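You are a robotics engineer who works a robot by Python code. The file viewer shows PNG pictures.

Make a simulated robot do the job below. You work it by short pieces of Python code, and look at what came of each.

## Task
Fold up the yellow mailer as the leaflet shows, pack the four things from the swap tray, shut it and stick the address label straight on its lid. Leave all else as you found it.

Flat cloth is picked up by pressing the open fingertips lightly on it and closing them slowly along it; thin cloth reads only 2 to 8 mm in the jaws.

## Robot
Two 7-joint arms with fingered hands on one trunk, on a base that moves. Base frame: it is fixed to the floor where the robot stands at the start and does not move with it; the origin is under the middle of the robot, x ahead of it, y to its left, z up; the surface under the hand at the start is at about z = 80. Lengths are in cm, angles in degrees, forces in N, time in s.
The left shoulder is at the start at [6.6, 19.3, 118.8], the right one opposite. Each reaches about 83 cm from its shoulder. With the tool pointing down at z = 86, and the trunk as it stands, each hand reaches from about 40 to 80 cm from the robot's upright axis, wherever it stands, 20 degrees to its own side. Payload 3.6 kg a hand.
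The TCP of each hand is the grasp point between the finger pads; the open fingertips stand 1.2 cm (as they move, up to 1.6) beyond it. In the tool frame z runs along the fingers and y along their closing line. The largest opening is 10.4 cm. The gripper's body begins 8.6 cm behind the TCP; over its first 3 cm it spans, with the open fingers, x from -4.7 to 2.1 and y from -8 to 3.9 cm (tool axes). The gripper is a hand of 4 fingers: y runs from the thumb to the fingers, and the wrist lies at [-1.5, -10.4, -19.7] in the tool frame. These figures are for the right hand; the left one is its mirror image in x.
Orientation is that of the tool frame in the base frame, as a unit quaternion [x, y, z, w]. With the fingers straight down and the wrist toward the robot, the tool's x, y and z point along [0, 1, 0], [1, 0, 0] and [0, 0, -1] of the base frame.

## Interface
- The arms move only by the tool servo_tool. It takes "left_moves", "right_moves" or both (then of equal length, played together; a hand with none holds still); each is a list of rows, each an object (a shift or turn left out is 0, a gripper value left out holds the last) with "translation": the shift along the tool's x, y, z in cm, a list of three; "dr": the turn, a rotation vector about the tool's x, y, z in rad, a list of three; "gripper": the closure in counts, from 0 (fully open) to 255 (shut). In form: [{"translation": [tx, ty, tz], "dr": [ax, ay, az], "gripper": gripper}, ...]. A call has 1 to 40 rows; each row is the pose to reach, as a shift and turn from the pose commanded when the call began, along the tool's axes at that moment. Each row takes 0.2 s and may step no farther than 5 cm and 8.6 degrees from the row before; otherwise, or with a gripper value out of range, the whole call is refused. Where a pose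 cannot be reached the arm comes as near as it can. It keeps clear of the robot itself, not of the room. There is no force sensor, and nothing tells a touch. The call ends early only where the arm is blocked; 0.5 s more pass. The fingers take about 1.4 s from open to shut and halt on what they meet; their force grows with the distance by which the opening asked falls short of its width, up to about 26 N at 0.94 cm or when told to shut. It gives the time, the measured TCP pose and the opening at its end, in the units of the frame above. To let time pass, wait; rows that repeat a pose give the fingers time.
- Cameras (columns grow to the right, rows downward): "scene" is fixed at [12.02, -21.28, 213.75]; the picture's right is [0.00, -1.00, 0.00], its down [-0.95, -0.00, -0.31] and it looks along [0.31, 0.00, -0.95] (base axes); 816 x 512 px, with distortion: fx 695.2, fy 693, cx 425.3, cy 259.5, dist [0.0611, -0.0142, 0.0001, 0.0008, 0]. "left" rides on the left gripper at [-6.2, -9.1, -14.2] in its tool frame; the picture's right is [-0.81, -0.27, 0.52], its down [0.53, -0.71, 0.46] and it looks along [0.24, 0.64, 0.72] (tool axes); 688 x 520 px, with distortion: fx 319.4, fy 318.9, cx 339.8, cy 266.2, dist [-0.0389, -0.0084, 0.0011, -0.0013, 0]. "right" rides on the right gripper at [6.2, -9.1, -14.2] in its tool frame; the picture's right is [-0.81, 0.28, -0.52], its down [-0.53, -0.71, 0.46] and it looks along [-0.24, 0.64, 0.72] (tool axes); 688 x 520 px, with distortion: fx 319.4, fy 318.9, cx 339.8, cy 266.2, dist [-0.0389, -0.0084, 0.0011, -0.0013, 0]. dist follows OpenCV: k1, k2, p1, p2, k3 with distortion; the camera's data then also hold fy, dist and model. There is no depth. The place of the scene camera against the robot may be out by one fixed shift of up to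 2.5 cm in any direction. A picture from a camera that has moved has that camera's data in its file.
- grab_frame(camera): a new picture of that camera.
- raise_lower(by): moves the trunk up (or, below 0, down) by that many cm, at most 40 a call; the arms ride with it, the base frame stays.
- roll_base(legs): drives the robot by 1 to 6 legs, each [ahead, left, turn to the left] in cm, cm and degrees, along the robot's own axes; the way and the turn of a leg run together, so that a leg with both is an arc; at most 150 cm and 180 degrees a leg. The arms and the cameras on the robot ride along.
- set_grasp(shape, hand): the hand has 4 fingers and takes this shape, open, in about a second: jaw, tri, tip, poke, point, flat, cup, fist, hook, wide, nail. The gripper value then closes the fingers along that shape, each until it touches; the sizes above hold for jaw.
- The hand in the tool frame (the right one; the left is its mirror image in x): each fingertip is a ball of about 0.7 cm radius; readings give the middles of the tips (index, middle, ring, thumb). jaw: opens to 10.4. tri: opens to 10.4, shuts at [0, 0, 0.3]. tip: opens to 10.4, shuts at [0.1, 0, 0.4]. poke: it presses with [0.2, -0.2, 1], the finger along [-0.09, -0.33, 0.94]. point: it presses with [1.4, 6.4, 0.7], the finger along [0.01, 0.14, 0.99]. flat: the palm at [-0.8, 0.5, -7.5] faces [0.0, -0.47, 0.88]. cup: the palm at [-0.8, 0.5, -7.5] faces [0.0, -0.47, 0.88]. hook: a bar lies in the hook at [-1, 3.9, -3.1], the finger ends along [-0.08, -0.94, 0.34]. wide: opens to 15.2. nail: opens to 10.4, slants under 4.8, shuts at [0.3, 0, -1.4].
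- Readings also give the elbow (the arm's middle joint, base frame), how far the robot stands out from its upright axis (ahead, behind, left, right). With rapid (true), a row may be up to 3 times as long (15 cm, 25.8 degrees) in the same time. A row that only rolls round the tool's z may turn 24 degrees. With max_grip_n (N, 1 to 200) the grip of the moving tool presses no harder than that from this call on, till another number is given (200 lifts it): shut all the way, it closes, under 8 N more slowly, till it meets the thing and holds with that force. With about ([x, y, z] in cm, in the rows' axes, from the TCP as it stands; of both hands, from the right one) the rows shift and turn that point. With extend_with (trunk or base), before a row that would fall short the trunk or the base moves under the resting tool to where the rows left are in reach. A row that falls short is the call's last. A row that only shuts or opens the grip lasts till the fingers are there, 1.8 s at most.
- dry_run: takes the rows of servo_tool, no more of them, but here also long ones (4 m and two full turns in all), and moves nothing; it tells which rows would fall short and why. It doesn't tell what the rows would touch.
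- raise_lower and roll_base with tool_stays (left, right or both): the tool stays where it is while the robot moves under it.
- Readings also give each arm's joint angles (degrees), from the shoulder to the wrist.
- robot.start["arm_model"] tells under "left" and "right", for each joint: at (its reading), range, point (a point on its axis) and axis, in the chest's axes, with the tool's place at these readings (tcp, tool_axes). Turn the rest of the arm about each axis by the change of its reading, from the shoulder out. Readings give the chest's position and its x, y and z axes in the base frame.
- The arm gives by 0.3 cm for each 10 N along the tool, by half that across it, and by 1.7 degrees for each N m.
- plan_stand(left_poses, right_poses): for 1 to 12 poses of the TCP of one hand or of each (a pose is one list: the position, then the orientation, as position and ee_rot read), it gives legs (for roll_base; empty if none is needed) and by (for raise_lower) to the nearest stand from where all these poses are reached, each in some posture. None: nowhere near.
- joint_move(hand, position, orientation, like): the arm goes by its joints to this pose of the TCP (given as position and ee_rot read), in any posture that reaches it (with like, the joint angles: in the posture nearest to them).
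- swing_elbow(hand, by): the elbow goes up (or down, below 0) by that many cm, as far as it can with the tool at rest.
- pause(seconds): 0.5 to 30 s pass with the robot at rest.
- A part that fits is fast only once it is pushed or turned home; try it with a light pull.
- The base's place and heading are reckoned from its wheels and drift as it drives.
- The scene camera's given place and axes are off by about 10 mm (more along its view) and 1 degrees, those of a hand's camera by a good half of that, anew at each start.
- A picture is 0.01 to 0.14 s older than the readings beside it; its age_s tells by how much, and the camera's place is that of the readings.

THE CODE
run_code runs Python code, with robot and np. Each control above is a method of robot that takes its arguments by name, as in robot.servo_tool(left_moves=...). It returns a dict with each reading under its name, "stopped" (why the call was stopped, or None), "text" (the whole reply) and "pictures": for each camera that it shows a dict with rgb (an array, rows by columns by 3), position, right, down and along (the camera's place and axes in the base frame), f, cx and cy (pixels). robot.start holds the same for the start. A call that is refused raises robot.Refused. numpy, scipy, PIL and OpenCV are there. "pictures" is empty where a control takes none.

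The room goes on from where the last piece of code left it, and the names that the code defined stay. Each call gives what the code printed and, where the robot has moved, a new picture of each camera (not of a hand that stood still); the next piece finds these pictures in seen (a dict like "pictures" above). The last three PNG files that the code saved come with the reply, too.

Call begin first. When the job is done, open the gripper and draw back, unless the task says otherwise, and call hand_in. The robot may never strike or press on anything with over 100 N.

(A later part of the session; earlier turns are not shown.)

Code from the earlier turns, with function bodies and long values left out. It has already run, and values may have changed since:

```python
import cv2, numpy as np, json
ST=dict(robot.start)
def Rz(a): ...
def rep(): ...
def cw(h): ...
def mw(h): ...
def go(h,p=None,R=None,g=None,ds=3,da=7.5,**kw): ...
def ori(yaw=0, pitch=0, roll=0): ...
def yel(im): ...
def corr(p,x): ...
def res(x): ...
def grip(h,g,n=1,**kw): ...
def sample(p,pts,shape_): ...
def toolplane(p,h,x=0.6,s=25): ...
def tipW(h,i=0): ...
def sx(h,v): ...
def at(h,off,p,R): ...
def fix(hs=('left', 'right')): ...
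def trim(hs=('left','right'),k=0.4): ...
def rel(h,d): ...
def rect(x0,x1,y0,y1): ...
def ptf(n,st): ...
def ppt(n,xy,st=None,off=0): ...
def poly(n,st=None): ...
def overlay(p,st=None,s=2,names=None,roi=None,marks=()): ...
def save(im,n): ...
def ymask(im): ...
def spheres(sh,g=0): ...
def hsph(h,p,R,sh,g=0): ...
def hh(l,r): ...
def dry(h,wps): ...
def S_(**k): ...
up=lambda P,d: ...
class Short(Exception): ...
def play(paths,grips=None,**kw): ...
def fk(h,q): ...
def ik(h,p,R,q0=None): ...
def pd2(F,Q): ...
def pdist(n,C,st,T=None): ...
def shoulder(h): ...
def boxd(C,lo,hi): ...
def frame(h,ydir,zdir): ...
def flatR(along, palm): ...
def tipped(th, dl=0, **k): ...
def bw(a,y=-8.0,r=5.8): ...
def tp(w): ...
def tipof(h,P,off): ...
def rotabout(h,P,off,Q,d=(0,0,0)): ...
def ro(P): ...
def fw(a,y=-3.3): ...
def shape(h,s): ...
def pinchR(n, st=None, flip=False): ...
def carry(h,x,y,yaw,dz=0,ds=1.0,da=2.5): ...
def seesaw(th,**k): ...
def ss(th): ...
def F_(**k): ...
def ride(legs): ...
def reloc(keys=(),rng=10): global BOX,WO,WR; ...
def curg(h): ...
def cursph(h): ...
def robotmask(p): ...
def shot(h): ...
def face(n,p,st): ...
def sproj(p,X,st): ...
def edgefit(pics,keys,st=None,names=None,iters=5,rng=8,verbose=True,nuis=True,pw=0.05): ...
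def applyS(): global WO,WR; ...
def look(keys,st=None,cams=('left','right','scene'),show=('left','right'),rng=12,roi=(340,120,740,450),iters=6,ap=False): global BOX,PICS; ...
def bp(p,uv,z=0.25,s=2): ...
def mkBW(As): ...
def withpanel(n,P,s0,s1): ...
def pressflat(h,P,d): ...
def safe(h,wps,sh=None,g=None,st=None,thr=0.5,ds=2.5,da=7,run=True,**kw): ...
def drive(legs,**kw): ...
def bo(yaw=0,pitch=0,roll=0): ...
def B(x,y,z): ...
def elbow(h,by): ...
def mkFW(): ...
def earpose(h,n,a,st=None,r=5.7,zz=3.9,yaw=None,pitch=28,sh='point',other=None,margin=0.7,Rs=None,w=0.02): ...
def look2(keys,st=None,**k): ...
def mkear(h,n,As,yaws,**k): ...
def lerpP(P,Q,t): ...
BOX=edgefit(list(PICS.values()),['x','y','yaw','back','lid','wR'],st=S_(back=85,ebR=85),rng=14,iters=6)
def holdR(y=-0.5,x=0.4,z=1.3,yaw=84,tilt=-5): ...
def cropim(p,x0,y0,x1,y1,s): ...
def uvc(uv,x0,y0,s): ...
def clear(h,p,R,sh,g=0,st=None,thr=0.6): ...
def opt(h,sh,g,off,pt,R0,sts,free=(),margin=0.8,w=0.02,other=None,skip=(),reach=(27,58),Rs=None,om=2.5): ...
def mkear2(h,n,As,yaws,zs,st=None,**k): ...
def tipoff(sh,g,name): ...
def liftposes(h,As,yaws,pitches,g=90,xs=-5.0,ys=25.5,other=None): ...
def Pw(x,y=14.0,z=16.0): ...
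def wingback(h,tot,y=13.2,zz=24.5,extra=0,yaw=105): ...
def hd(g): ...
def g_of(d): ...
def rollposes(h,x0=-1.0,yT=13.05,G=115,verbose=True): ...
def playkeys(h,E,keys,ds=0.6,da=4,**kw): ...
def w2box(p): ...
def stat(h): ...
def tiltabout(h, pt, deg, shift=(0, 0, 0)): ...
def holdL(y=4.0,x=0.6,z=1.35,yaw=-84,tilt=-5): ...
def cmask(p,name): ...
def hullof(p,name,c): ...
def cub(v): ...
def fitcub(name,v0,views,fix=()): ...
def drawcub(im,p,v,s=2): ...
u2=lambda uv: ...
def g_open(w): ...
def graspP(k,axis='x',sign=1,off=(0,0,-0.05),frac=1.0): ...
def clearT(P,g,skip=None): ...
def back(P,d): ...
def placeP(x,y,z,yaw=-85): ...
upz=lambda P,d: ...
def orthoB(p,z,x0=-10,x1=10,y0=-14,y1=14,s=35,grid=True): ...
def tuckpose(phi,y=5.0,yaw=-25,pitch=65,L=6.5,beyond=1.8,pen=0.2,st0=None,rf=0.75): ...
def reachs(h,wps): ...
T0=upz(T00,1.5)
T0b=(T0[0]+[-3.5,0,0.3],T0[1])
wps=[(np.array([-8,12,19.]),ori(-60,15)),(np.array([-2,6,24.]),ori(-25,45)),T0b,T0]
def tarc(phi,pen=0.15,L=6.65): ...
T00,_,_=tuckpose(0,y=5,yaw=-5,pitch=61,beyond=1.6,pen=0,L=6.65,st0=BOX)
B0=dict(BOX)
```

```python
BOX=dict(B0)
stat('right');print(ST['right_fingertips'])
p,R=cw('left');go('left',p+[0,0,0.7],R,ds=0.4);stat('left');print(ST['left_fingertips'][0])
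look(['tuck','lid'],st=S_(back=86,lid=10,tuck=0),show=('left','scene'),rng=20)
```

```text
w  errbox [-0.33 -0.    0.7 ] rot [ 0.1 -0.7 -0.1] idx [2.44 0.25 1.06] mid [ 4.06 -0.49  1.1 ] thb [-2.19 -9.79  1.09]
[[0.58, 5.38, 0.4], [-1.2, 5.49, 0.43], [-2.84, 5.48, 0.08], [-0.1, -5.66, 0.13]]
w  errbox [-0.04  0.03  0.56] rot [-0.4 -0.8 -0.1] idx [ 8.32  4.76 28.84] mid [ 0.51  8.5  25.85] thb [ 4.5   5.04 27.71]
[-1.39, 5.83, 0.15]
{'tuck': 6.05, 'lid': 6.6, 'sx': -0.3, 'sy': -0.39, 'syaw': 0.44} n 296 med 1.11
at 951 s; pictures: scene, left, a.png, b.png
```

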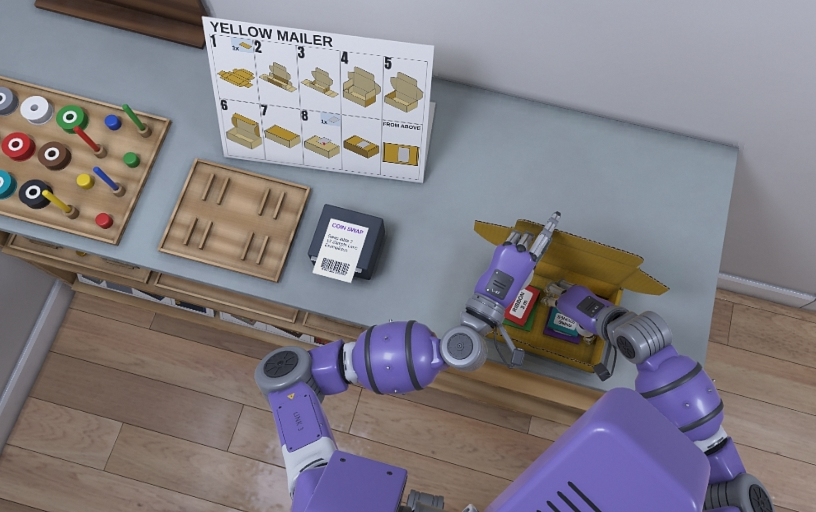

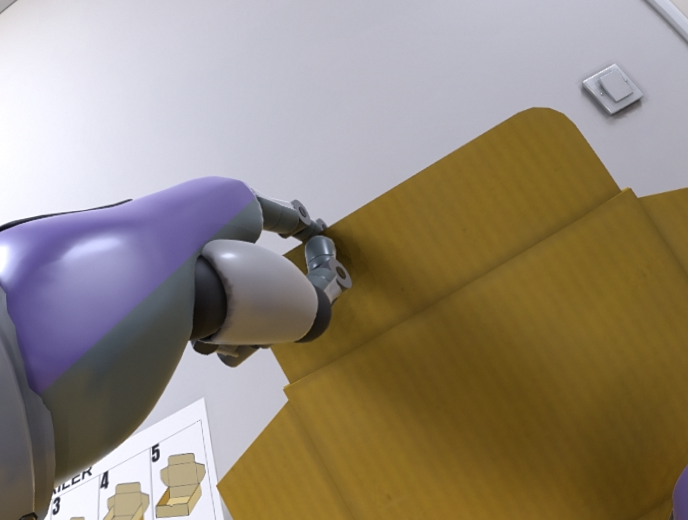

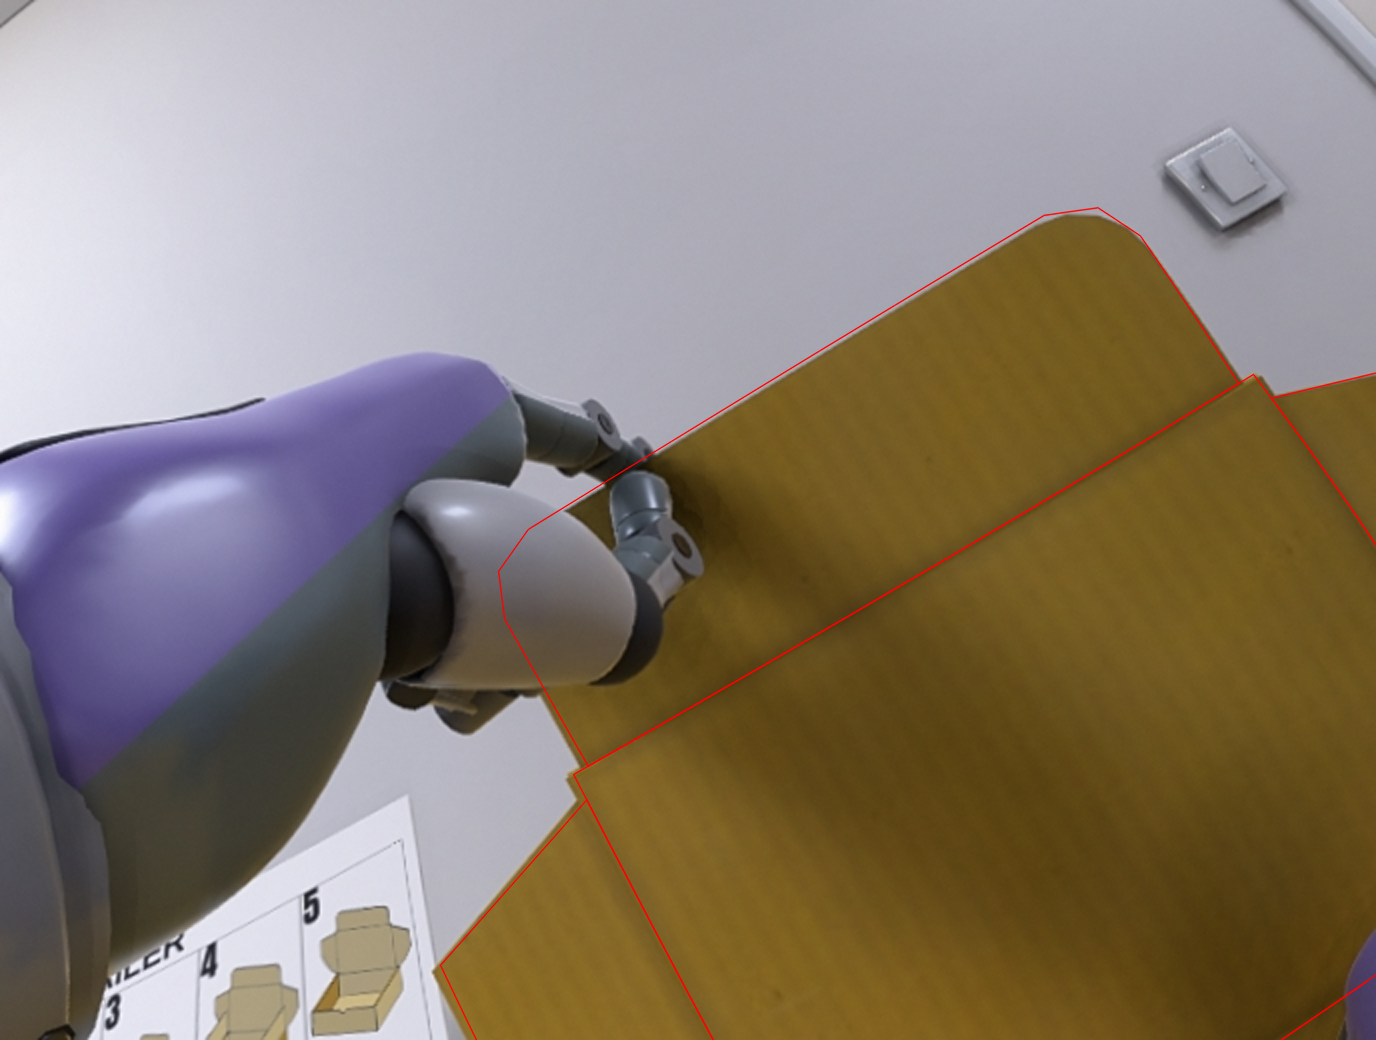

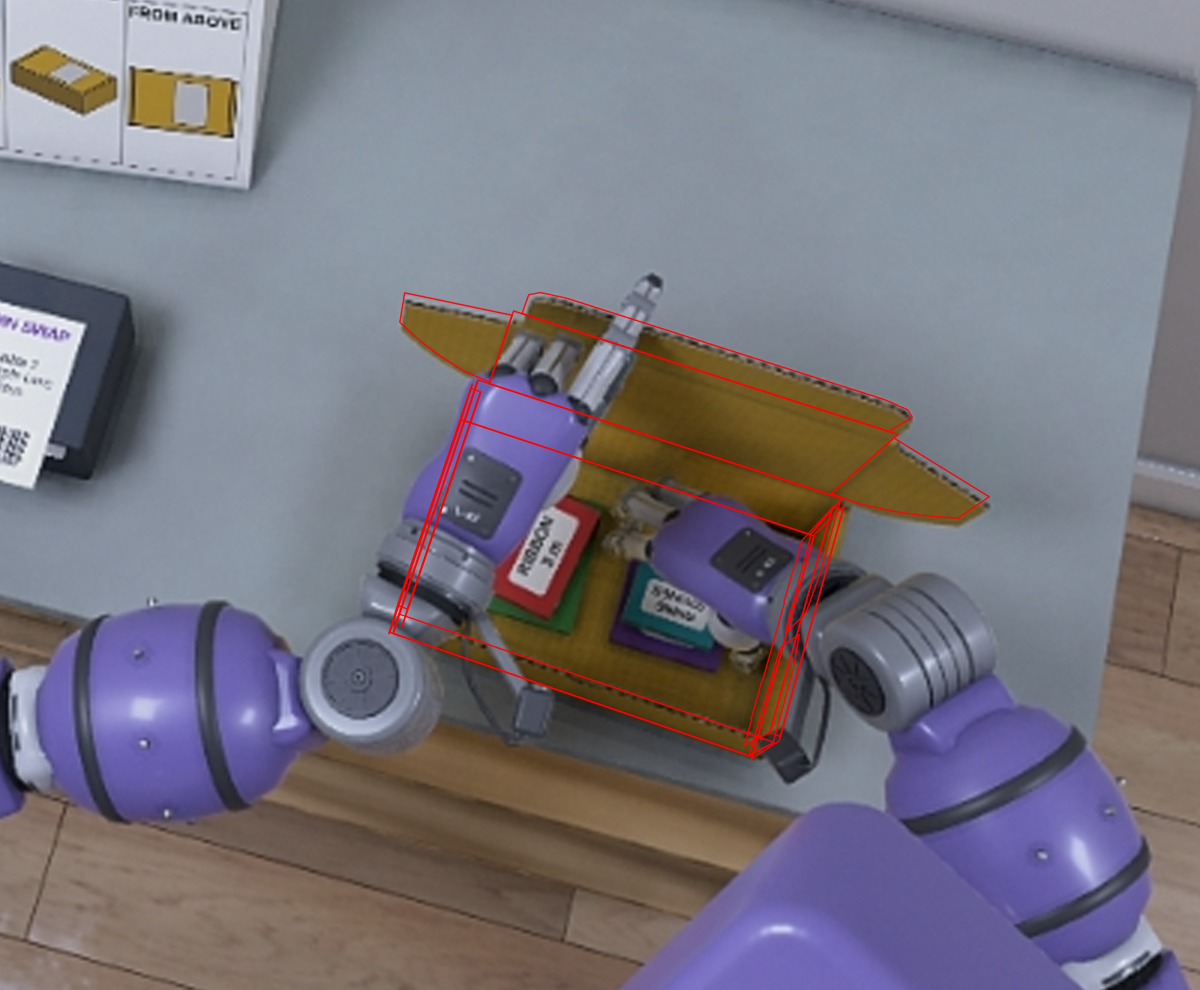

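```python
BOX=dict(B0)
def tp(lid,tuck,pen,pitch=63,back=88,yaw=-10,beyond=1.6): return tuckpose(tuck,y=5,yaw=yaw,pitch=pitch,beyond=beyond,pen=pen,L=6.65,st0=S_(back=back,lid=lid))[0]
print(w2box(cw('left')[0]), w2box(tp(5,0,0,61)[0]))
for lid,tk,pt in ((7,1,63),(11,3,66),(15,4,69)):
    P=tp(lid,tk,0.05,pt);print(clear('right',*mw('right'),'jaw',22,S_(back=88,lid=lid,tuck=tk),thr=1.0),clear('left',*P,'point',0,S_(back=88,lid=lid,tuck=tk)))
    go('left',*P,ds=0.4,da=2);print(lid,end=' ');stat('left');print(ST['left_fingertips'][0])
look(['tuck','lid'],st=S_(back=88,lid=15,tuck=4),show=('left','scene'),rng=20)
```

```text
[ 5.76  6.59 23.2 ] [ 5.75  6.59 23.74]
['base:thbT 0.0', 'table:thbT 0.3'] ['tuck:idx -0.2']
7 w  errbox [ 0.01 -0.02  0.14] rot [ 0.1 -0.2  0.1] idx [ 7.51  4.76 28.82] mid [-0.23  8.38 25.71] thb [ 3.75  4.93 27.64]
[-1.31, 5.78, 0.13]
['base:thbT 0.0', 'table:thbT 0.3'] ['tuck:idx -0.2']
11 w  errbox [ 0.12  0.05 -0.08] rot [0.1 0.1 0.1] idx [ 6.01  4.74 28.98] mid [-1.65  8.42 24.93] thb [ 2.23  4.99 27.08]
[-1.38, 6.31, 0.0]
['base:thbT 0.0', 'table:thbT 0.3'] ['tuck:idx -0.2']
15 w  errbox [ 0.04 -0.06 -0.02] rot [ 0.1 -0.1  0.1] idx [ 4.3   4.62 28.79] mid [-3.12  8.27 24.29] thb [ 0.63  4.85 26.69]
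[-1.38, 6.31, 0.0]
{'tuck': 8.22, 'lid': 13.48, 'sx': -0.21, 'sy': 0.08, 'syaw': 0.28} n 431 med 0.97
at 954 s; pictures: scene, left, a.png, b.png
```

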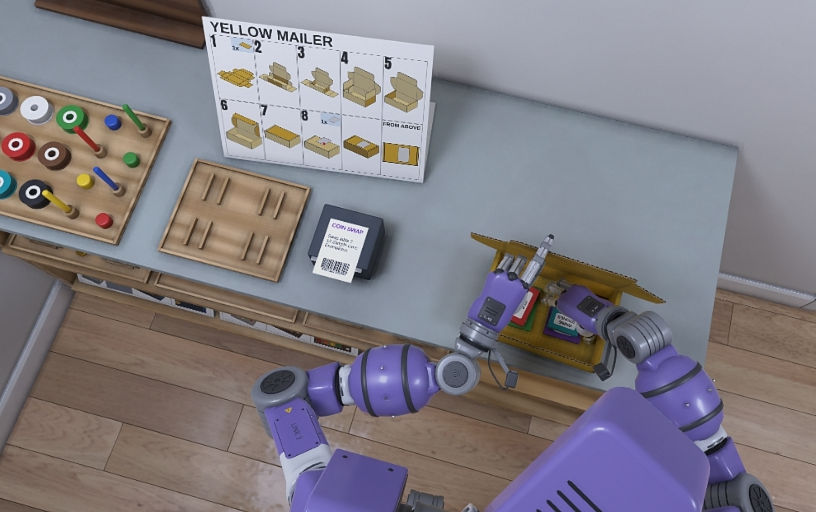

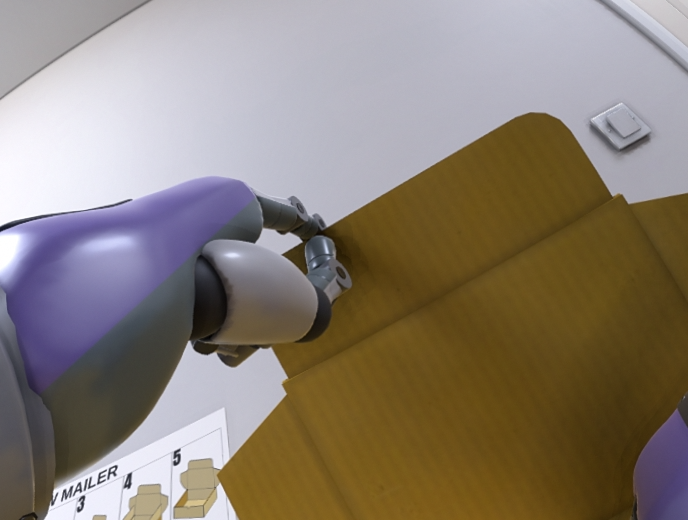

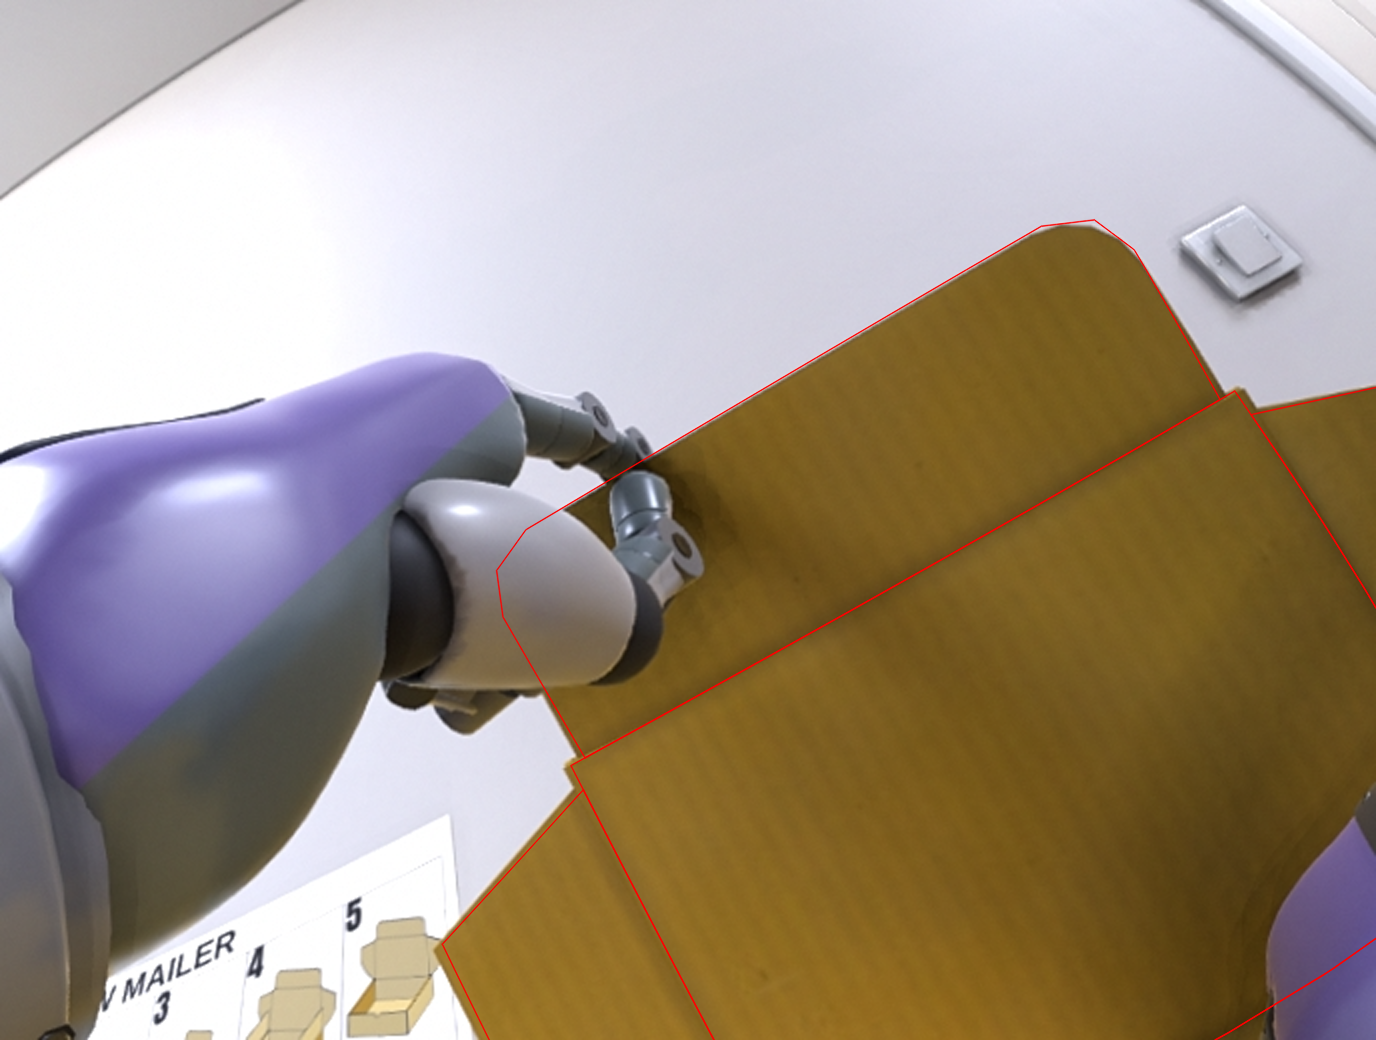

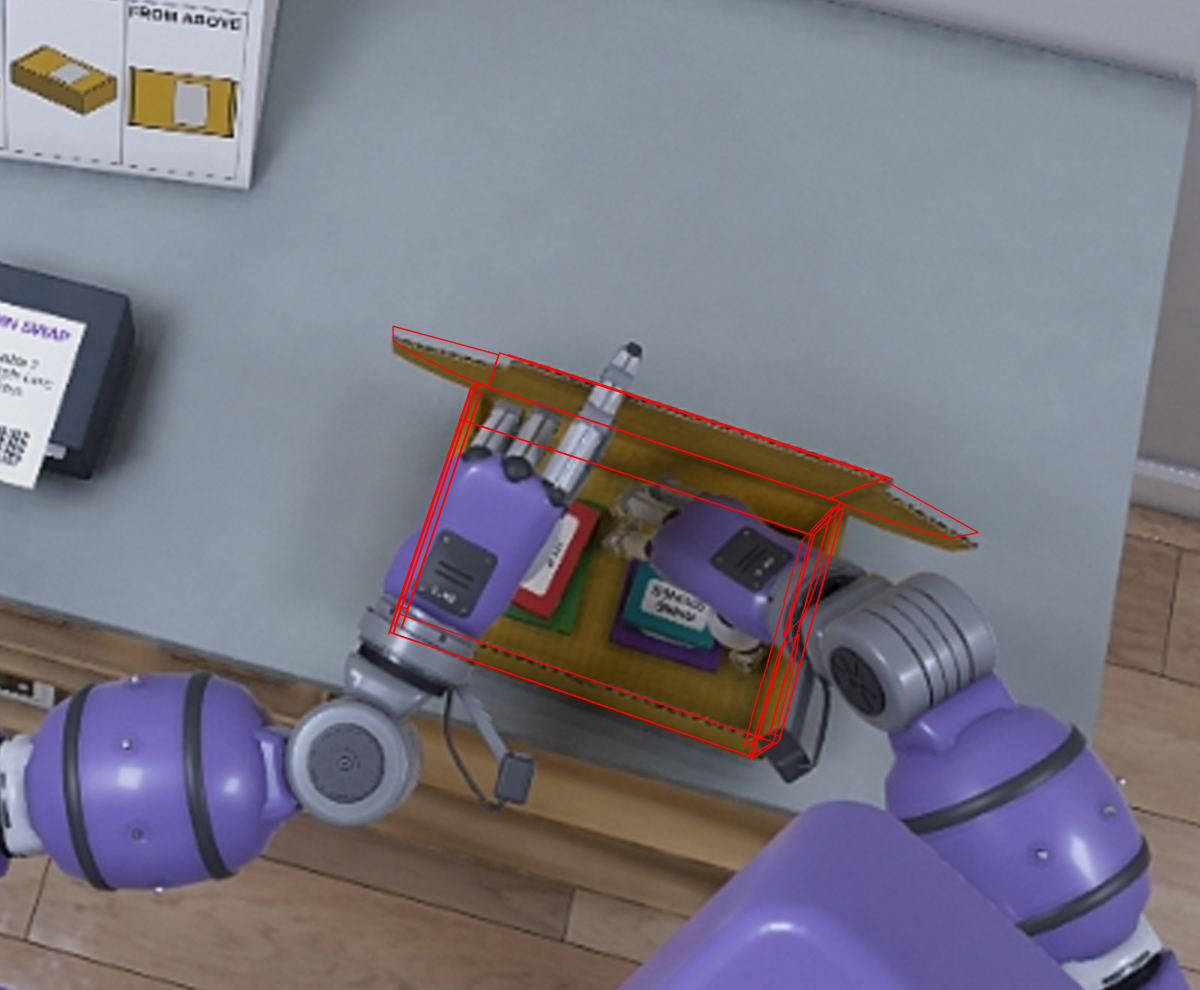

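```python
BOX=dict(B0)
for lid,tk,pt in ((13,13,68),(11,24,67),(9,35,66),(7,46,65)):
    P=tp(lid,tk,0.3,pt)
    go('left',*P,ds=0.3,da=2);print(lid,tk,end=' ');stat('left');print(ST['left_fingertips'][0])
    if (mw('left')[0]-cw('left')[0])[2]>0.9: break
look(['tuck','lid'],st=S_(back=88,lid=lid+1,tuck=tk-4),show=('left','scene'),rng=20)
```

```text
13 13 w  errbox [ 0.1  -0.04  0.12] rot [-0.4 -0.2  0.2] idx [ 3.99  4.65 28.7 ] mid [-3.45  8.3  24.1 ] thb [ 0.34  4.91 26.45]
[-1.44, 6.48, -0.12]
11 24 w  errbox [ 0.04 -0.02  0.34] rot [-0.4 -0.9  0.3] idx [ 3.43  4.7  28.32] mid [-4.    8.33 23.96] thb [-0.19  4.93 26.28]
[-1.41, 6.28, -0.09]
9 35 w  errbox [ 0.15 -0.01  0.6 ] rot [-0.7 -1.3 -0.3] idx [ 3.31  4.71 28.28] mid [-4.27  8.41 23.72] thb [-0.47  4.98 26.01]
[-1.39, 6.58, -0.06]
7 46 w  errbox [-0.17  0.08  0.64] rot [-0.5 -0.7  0.1] idx [ 2.64  4.98 26.56] mid [-4.84  8.48 23.24] thb [-0.9   5.02 25.3 ]
[-1.26, 5.55, 0.11]
{'tuck': 22.57, 'lid': 18.31, 'sx': -0.18, 'sy': 0.11, 'syaw': 0.1} n 369 med 0.79
at 959 s; pictures: scene, left, a.png, b.png
```

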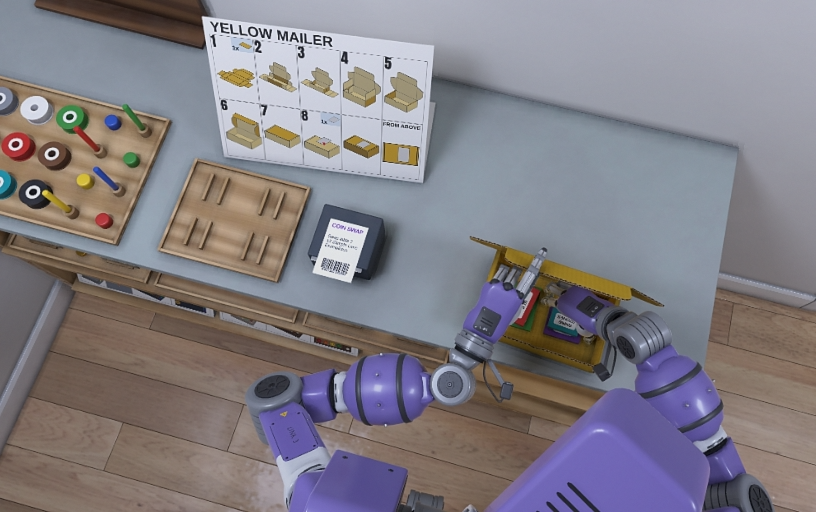

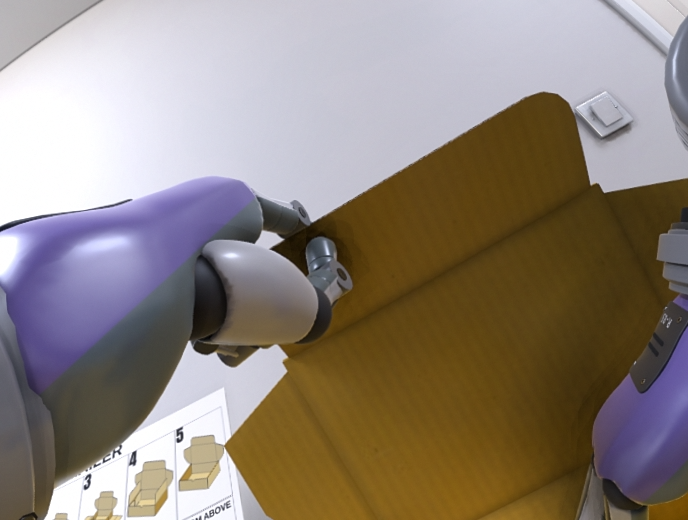

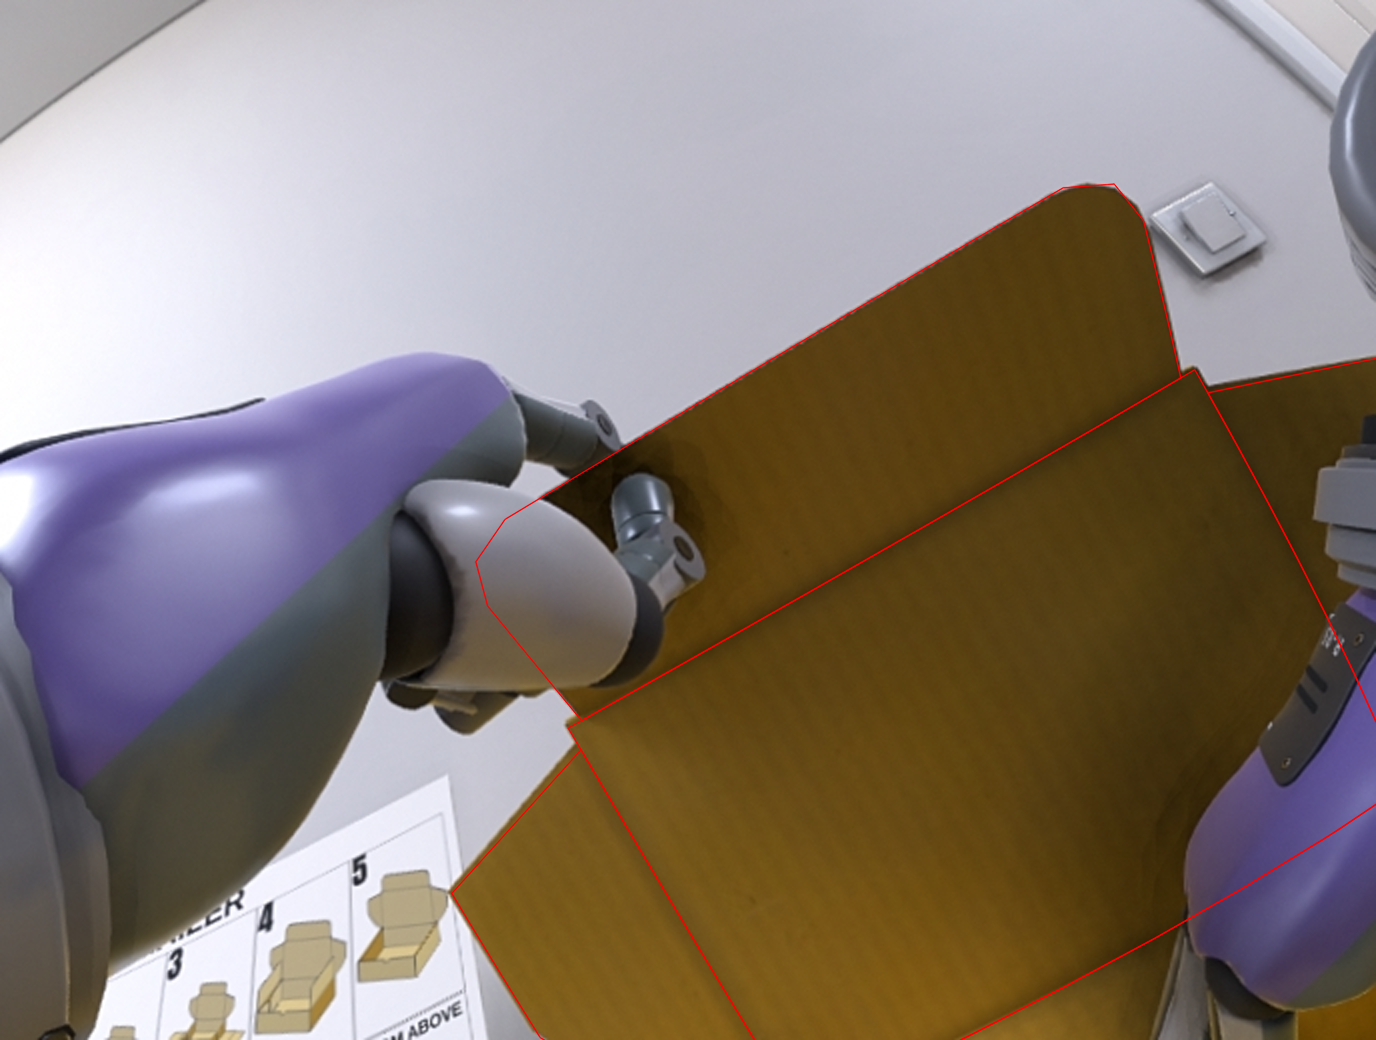

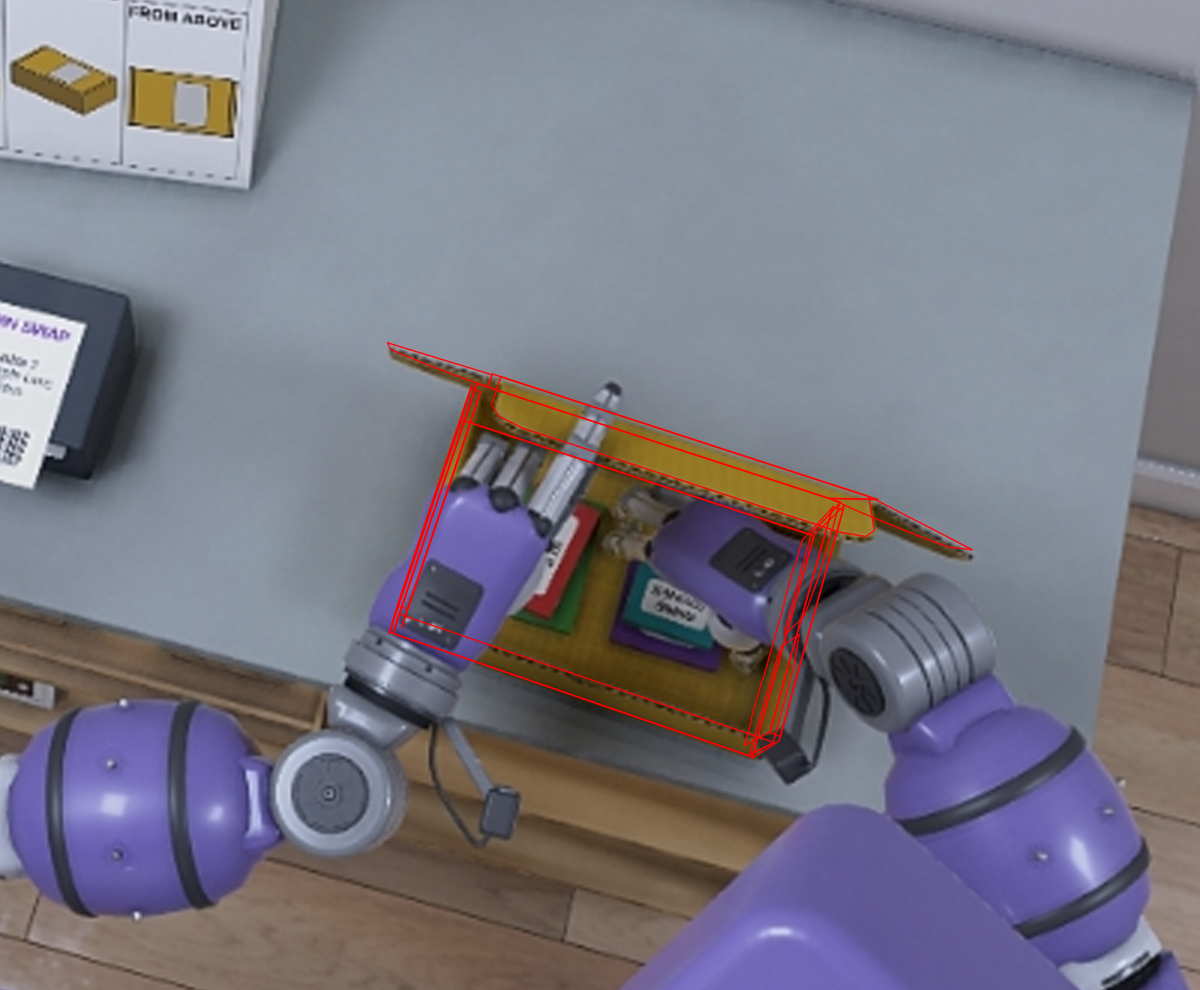

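```python
SA=dict(BOX);BOX=dict(B0)
pm,Rm=mw('left');E=ppt('tuck',(36.65,5),SA);Et=(E-pm)@Rm;print('edge in tool',Et)
pc,Rc=cw('left');Ec=(E-pc)@Rc;print('edge in cmd tool',Ec)
def tq(lid,tuck,pitch,e,back=86,yaw=-10):
    st=S_(back=back,lid=lid,tuck=tuck);R=bo(yaw,pitch)
    return (ppt('tuck',(36.65,5),st)-R@e,R),st
n2,C2,r2=cursph('right')
KA=[(15,34,66,88),(12,46,68,87),(9,58,72,86),(7,70,77,85),(6,80,82,84)]
for lid,tk,pt,bk in KA:
    P,st=tq(lid,tk,pt,Ec,bk);n1,C1,r1=hsph('left',*P,'point')
    print(lid,tk,np.round(w2box(P[0]),1),round((np.linalg.norm(C1[:,None]-C2[None],axis=2)-r1[:,None]-r2[None]).min(),1),clear('left',*P,'point',0,st,thr=1),clear('right',*mw('right'),'jaw',22,st,thr=1.0))
print(dry('left',[tq(l,t,p,Ec,b)[0] for l,t,p,b in KA]))
```

```text
edge in tool [-1.79  4.71 -2.96]
edge in cmd tool [-1.71  5.18 -3.46]
15 34 [ 0.9  6.5 20.5] 11.2 ['tuck:idx -0.7'] ['base:thbT 0.0', 'table:thbT 0.3']
12 46 [ 1.7  6.5 20. ] 10.7 ['tuck:idx -0.7'] ['base:thbT 0.0', 'table:thbT 0.3']
9 58 [ 2.8  6.4 19.4] 10.1 ['tuck:idx -0.7'] ['base:thbT 0.0', 'table:thbT 0.3']
7 70 [ 3.8  6.3 18.6] 9.8 ['tuck:idx -0.7'] ['base:thbT 0.0', 'table:thbT 0.3']
6 80 [ 4.7  6.2 17.9] 8.7 ['tuck:idx -0.7'] ['base:thbT 0.0', 'table:thbT 0.3']
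['every row is in reach']
at 959 s; pictures: scene
```

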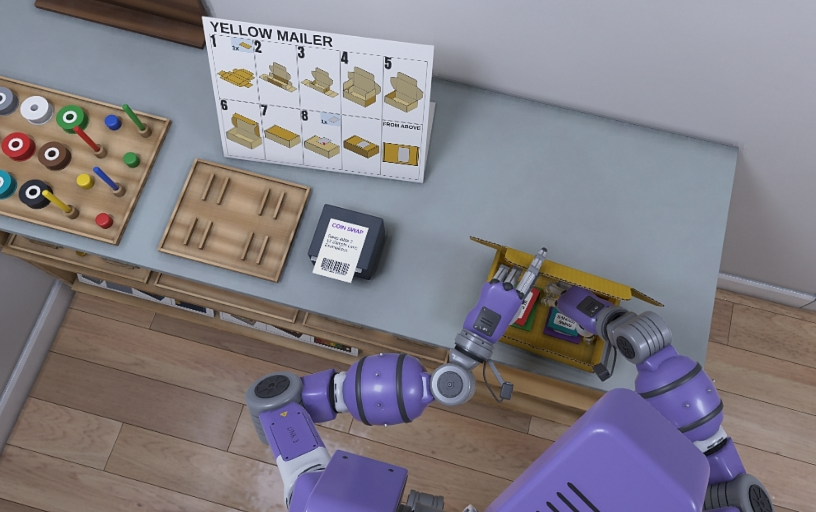

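```python
for lid,tk,pt,bk in KA[:3]:
    P,st=tq(lid,tk,pt,Ec,bk)
    go('left',*P,ds=0.35,da=2);print(lid,tk,end=' ');stat('left');print(ST['left_fingertips'][0],ST['left_fingertips'][3])
    if np.linalg.norm(mw('left')[0]-cw('left')[0])>1.2: break
look(['tuck','lid'],st=st,show=('left','scene'),rng=20)
```

```text
15 34 w  errbox [-0.01  0.17  0.09] rot [-0.4 -0.5 -0.2] idx [ 3.14  4.96 25.58] mid [-4.45  8.58 22.2 ] thb [-0.66  5.28 24.46]
[-1.31, 5.59, 0.29] [-1.66, 3.05, -2.74]
12 46 w  errbox [0.04 0.2  0.19] rot [-0.1 -0.1 -0. ] idx [ 3.85  4.83 26.43] mid [-3.68  8.55 21.64] thb [ 0.06  5.27 24.01]
[-1.44, 6.71, -0.11] [-1.66, 3.05, -2.74]
9 58 w  errbox [0.01 0.12 0.09] rot [-0.3  0.  -0.2] idx [ 4.49  4.79 25.43] mid [-2.7   8.44 20.57] thb [ 0.87  5.19 23.23]
[-1.42, 6.26, 0.04] [-1.66, 3.05, -2.74]
{'tuck': 66.22, 'lid': 6.59, 'sx': -0.12, 'sy': 0.04, 'syaw': 0.06} n 386 med 0.83
at 962 s; pictures: scene, left, a.png, b.png
```

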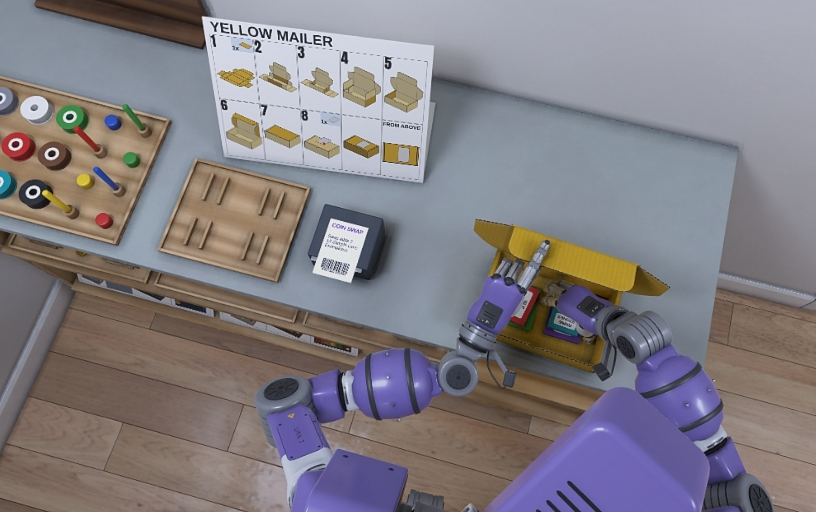

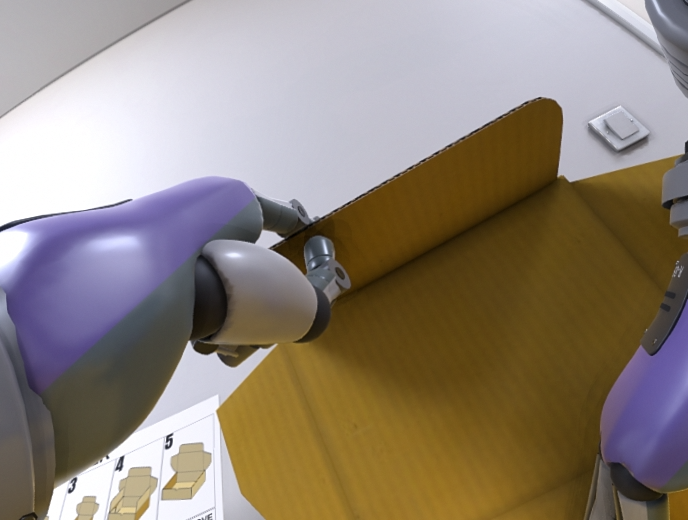

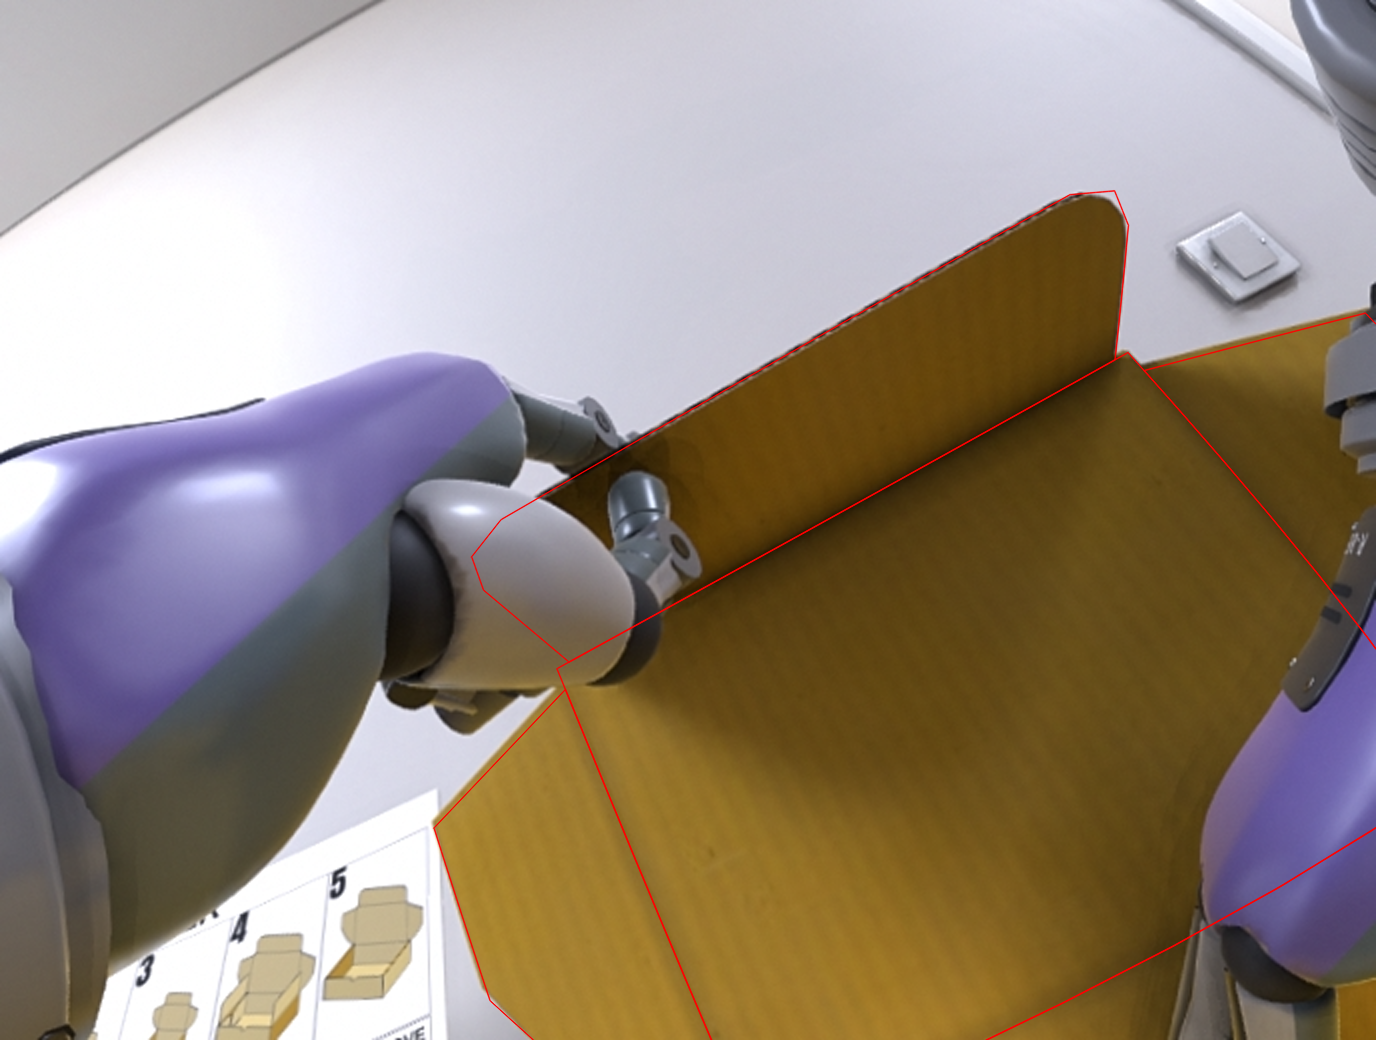

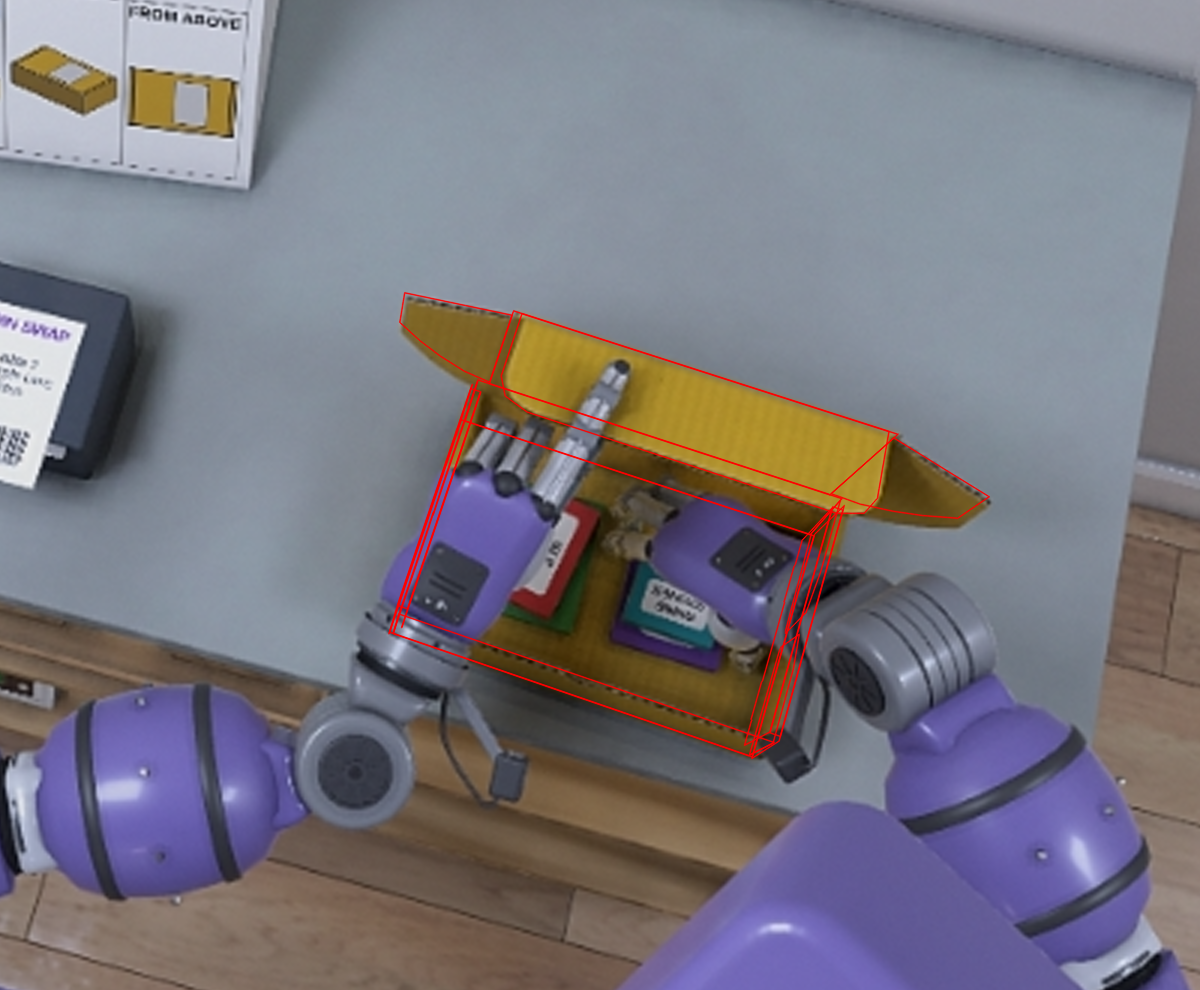

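```python
SA=dict(BOX);BOX=dict(B0)
pc,Rc=cw('left');E=ppt('tuck',(36.65,5),SA);Ec=(E-pc)@Rc;print(Ec)
KB=[(6,76,79,85),(6,86,87,85),(6,95,94,85),(6,102,100,85)]
for lid,tk,pt,bk in KB:
    P,st=tq(lid,tk,pt,Ec,bk);n1,C1,r1=hsph('left',*P,'point')
    print(lid,tk,np.round(w2box(P[0]),1),round((np.linalg.norm(C1[:,None]-C2[None],axis=2)-r1[:,None]-r2[None]).min(),1),clear('left',*P,'point',0,st,thr=2),clear('right',*mw('right'),'jaw',22,st,thr=1.0), np.round(C1[n1.index('wrist')],1))
print(dry('left',[tq(l,t,p,Ec,b)[0] for l,t,p,b in KB]))
rep()
```

```text
[-1.64  4.74 -2.95]
6 76 [ 3.7  6.3 18.7] 9.7 ['tuck:idx -0.1'] ['base:thbT -0.0', 'table:thbT 0.3'] [-20.1   9.1  12.2]
6 86 [ 4.2  6.2 17.8] 8.4 ['front:flange 1.6', 'tuck:idx -0.2', 'sideL:flange 2.0', 'spL:flange 1.9', 'inL:flange 1.9'] ['base:thbT -0.0', 'table:thbT 0.3'] [-18.5   8.7   8.5]
6 95 [ 4.8  6.1 17.1] 7.3 ['front:flange -1.2', 'tuck:idx -0.2', 'efL:flange -0.3', 'sideL:flange -0.4', 'spL:flange -0.7', 'inL:flange -0.6', 'table:wrist 0.6'] ['base:thbT -0.0', 'table:thbT 0.3'] [-16.6   8.2   5.4]
6 102 [ 5.4  6.  16.7] 6.5 ['base:wrist -0.2', 'front:flange -2.7', 'tuck:idx -0.2', 'efL:flange -1.4', 'sideL:flange -1.3', 'spL:flange -1.9', 'inL:flange -1.9', 'table:wrist -2.0'] ['base:thbT -0.0', 'table:thbT 0.3'] [-14.8   7.8   3. ]
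['every row is in reach']
left pW [-0.64  2.74 19.48] err [0.02 0.12 0.09] ang 0.4 w 9.61 q [ 55.  37. -63. 118. -69. -53.  98.] elbW [-35.  35.  15.]
right pW [-3.84 -8.31  1.35] err [-0.32  0.04  0.7 ] ang 0.6 w 9.18 q [ 64.  35. -47. 100.  57. -63. -15.] elbW [-31. -36.  18.]
at 962 s; pictures: scene
```

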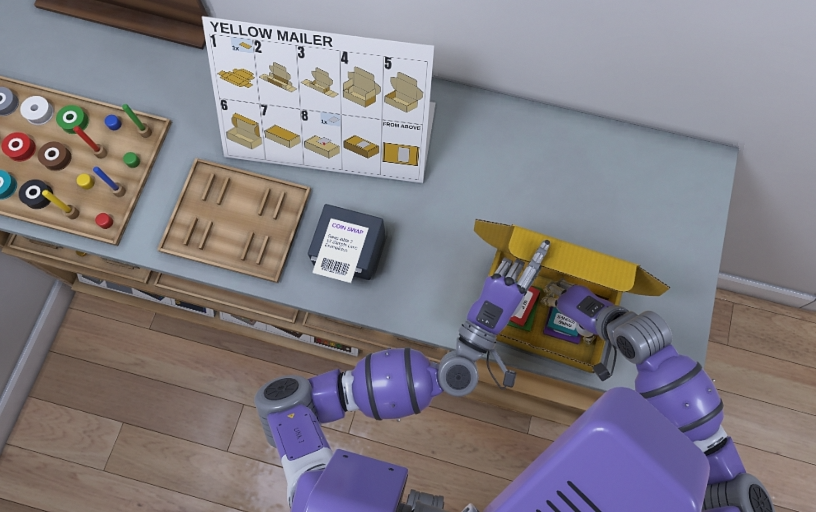

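```python
P,st=tq(6,76,79,Ec,85);go('left',*P,ds=0.35,da=2);stat('left')
for lid,tk,pt in [(4,62,72),(2,48,67),(1,42,65)]:
    P,st=tq(lid,tk,pt,Ec,85);go('left',*P,ds=0.6,da=3)
p,R=cw('left');go('left',p+Rz(BOX['yaw'])@[-2.2,0,1.3],R,ds=0.6)
look(['tuck','lid'],st=S_(back=85,lid=1,tuck=46),show=('left','scene'),rng=20)
```

```text
w  errbox [-0.    0.19 -0.04] rot [-0.1 -0.2  0. ] idx [ 4.61  4.9  24.55] mid [-1.91  8.39 19.01] thb [ 1.31  5.2  22.15]
{'tuck': 37.5, 'lid': 4.31, 'sx': -0.29, 'sy': -0.33, 'syaw': 0.3} n 340 med 0.87
at 968 s; pictures: scene, left, a.png, b.png
```

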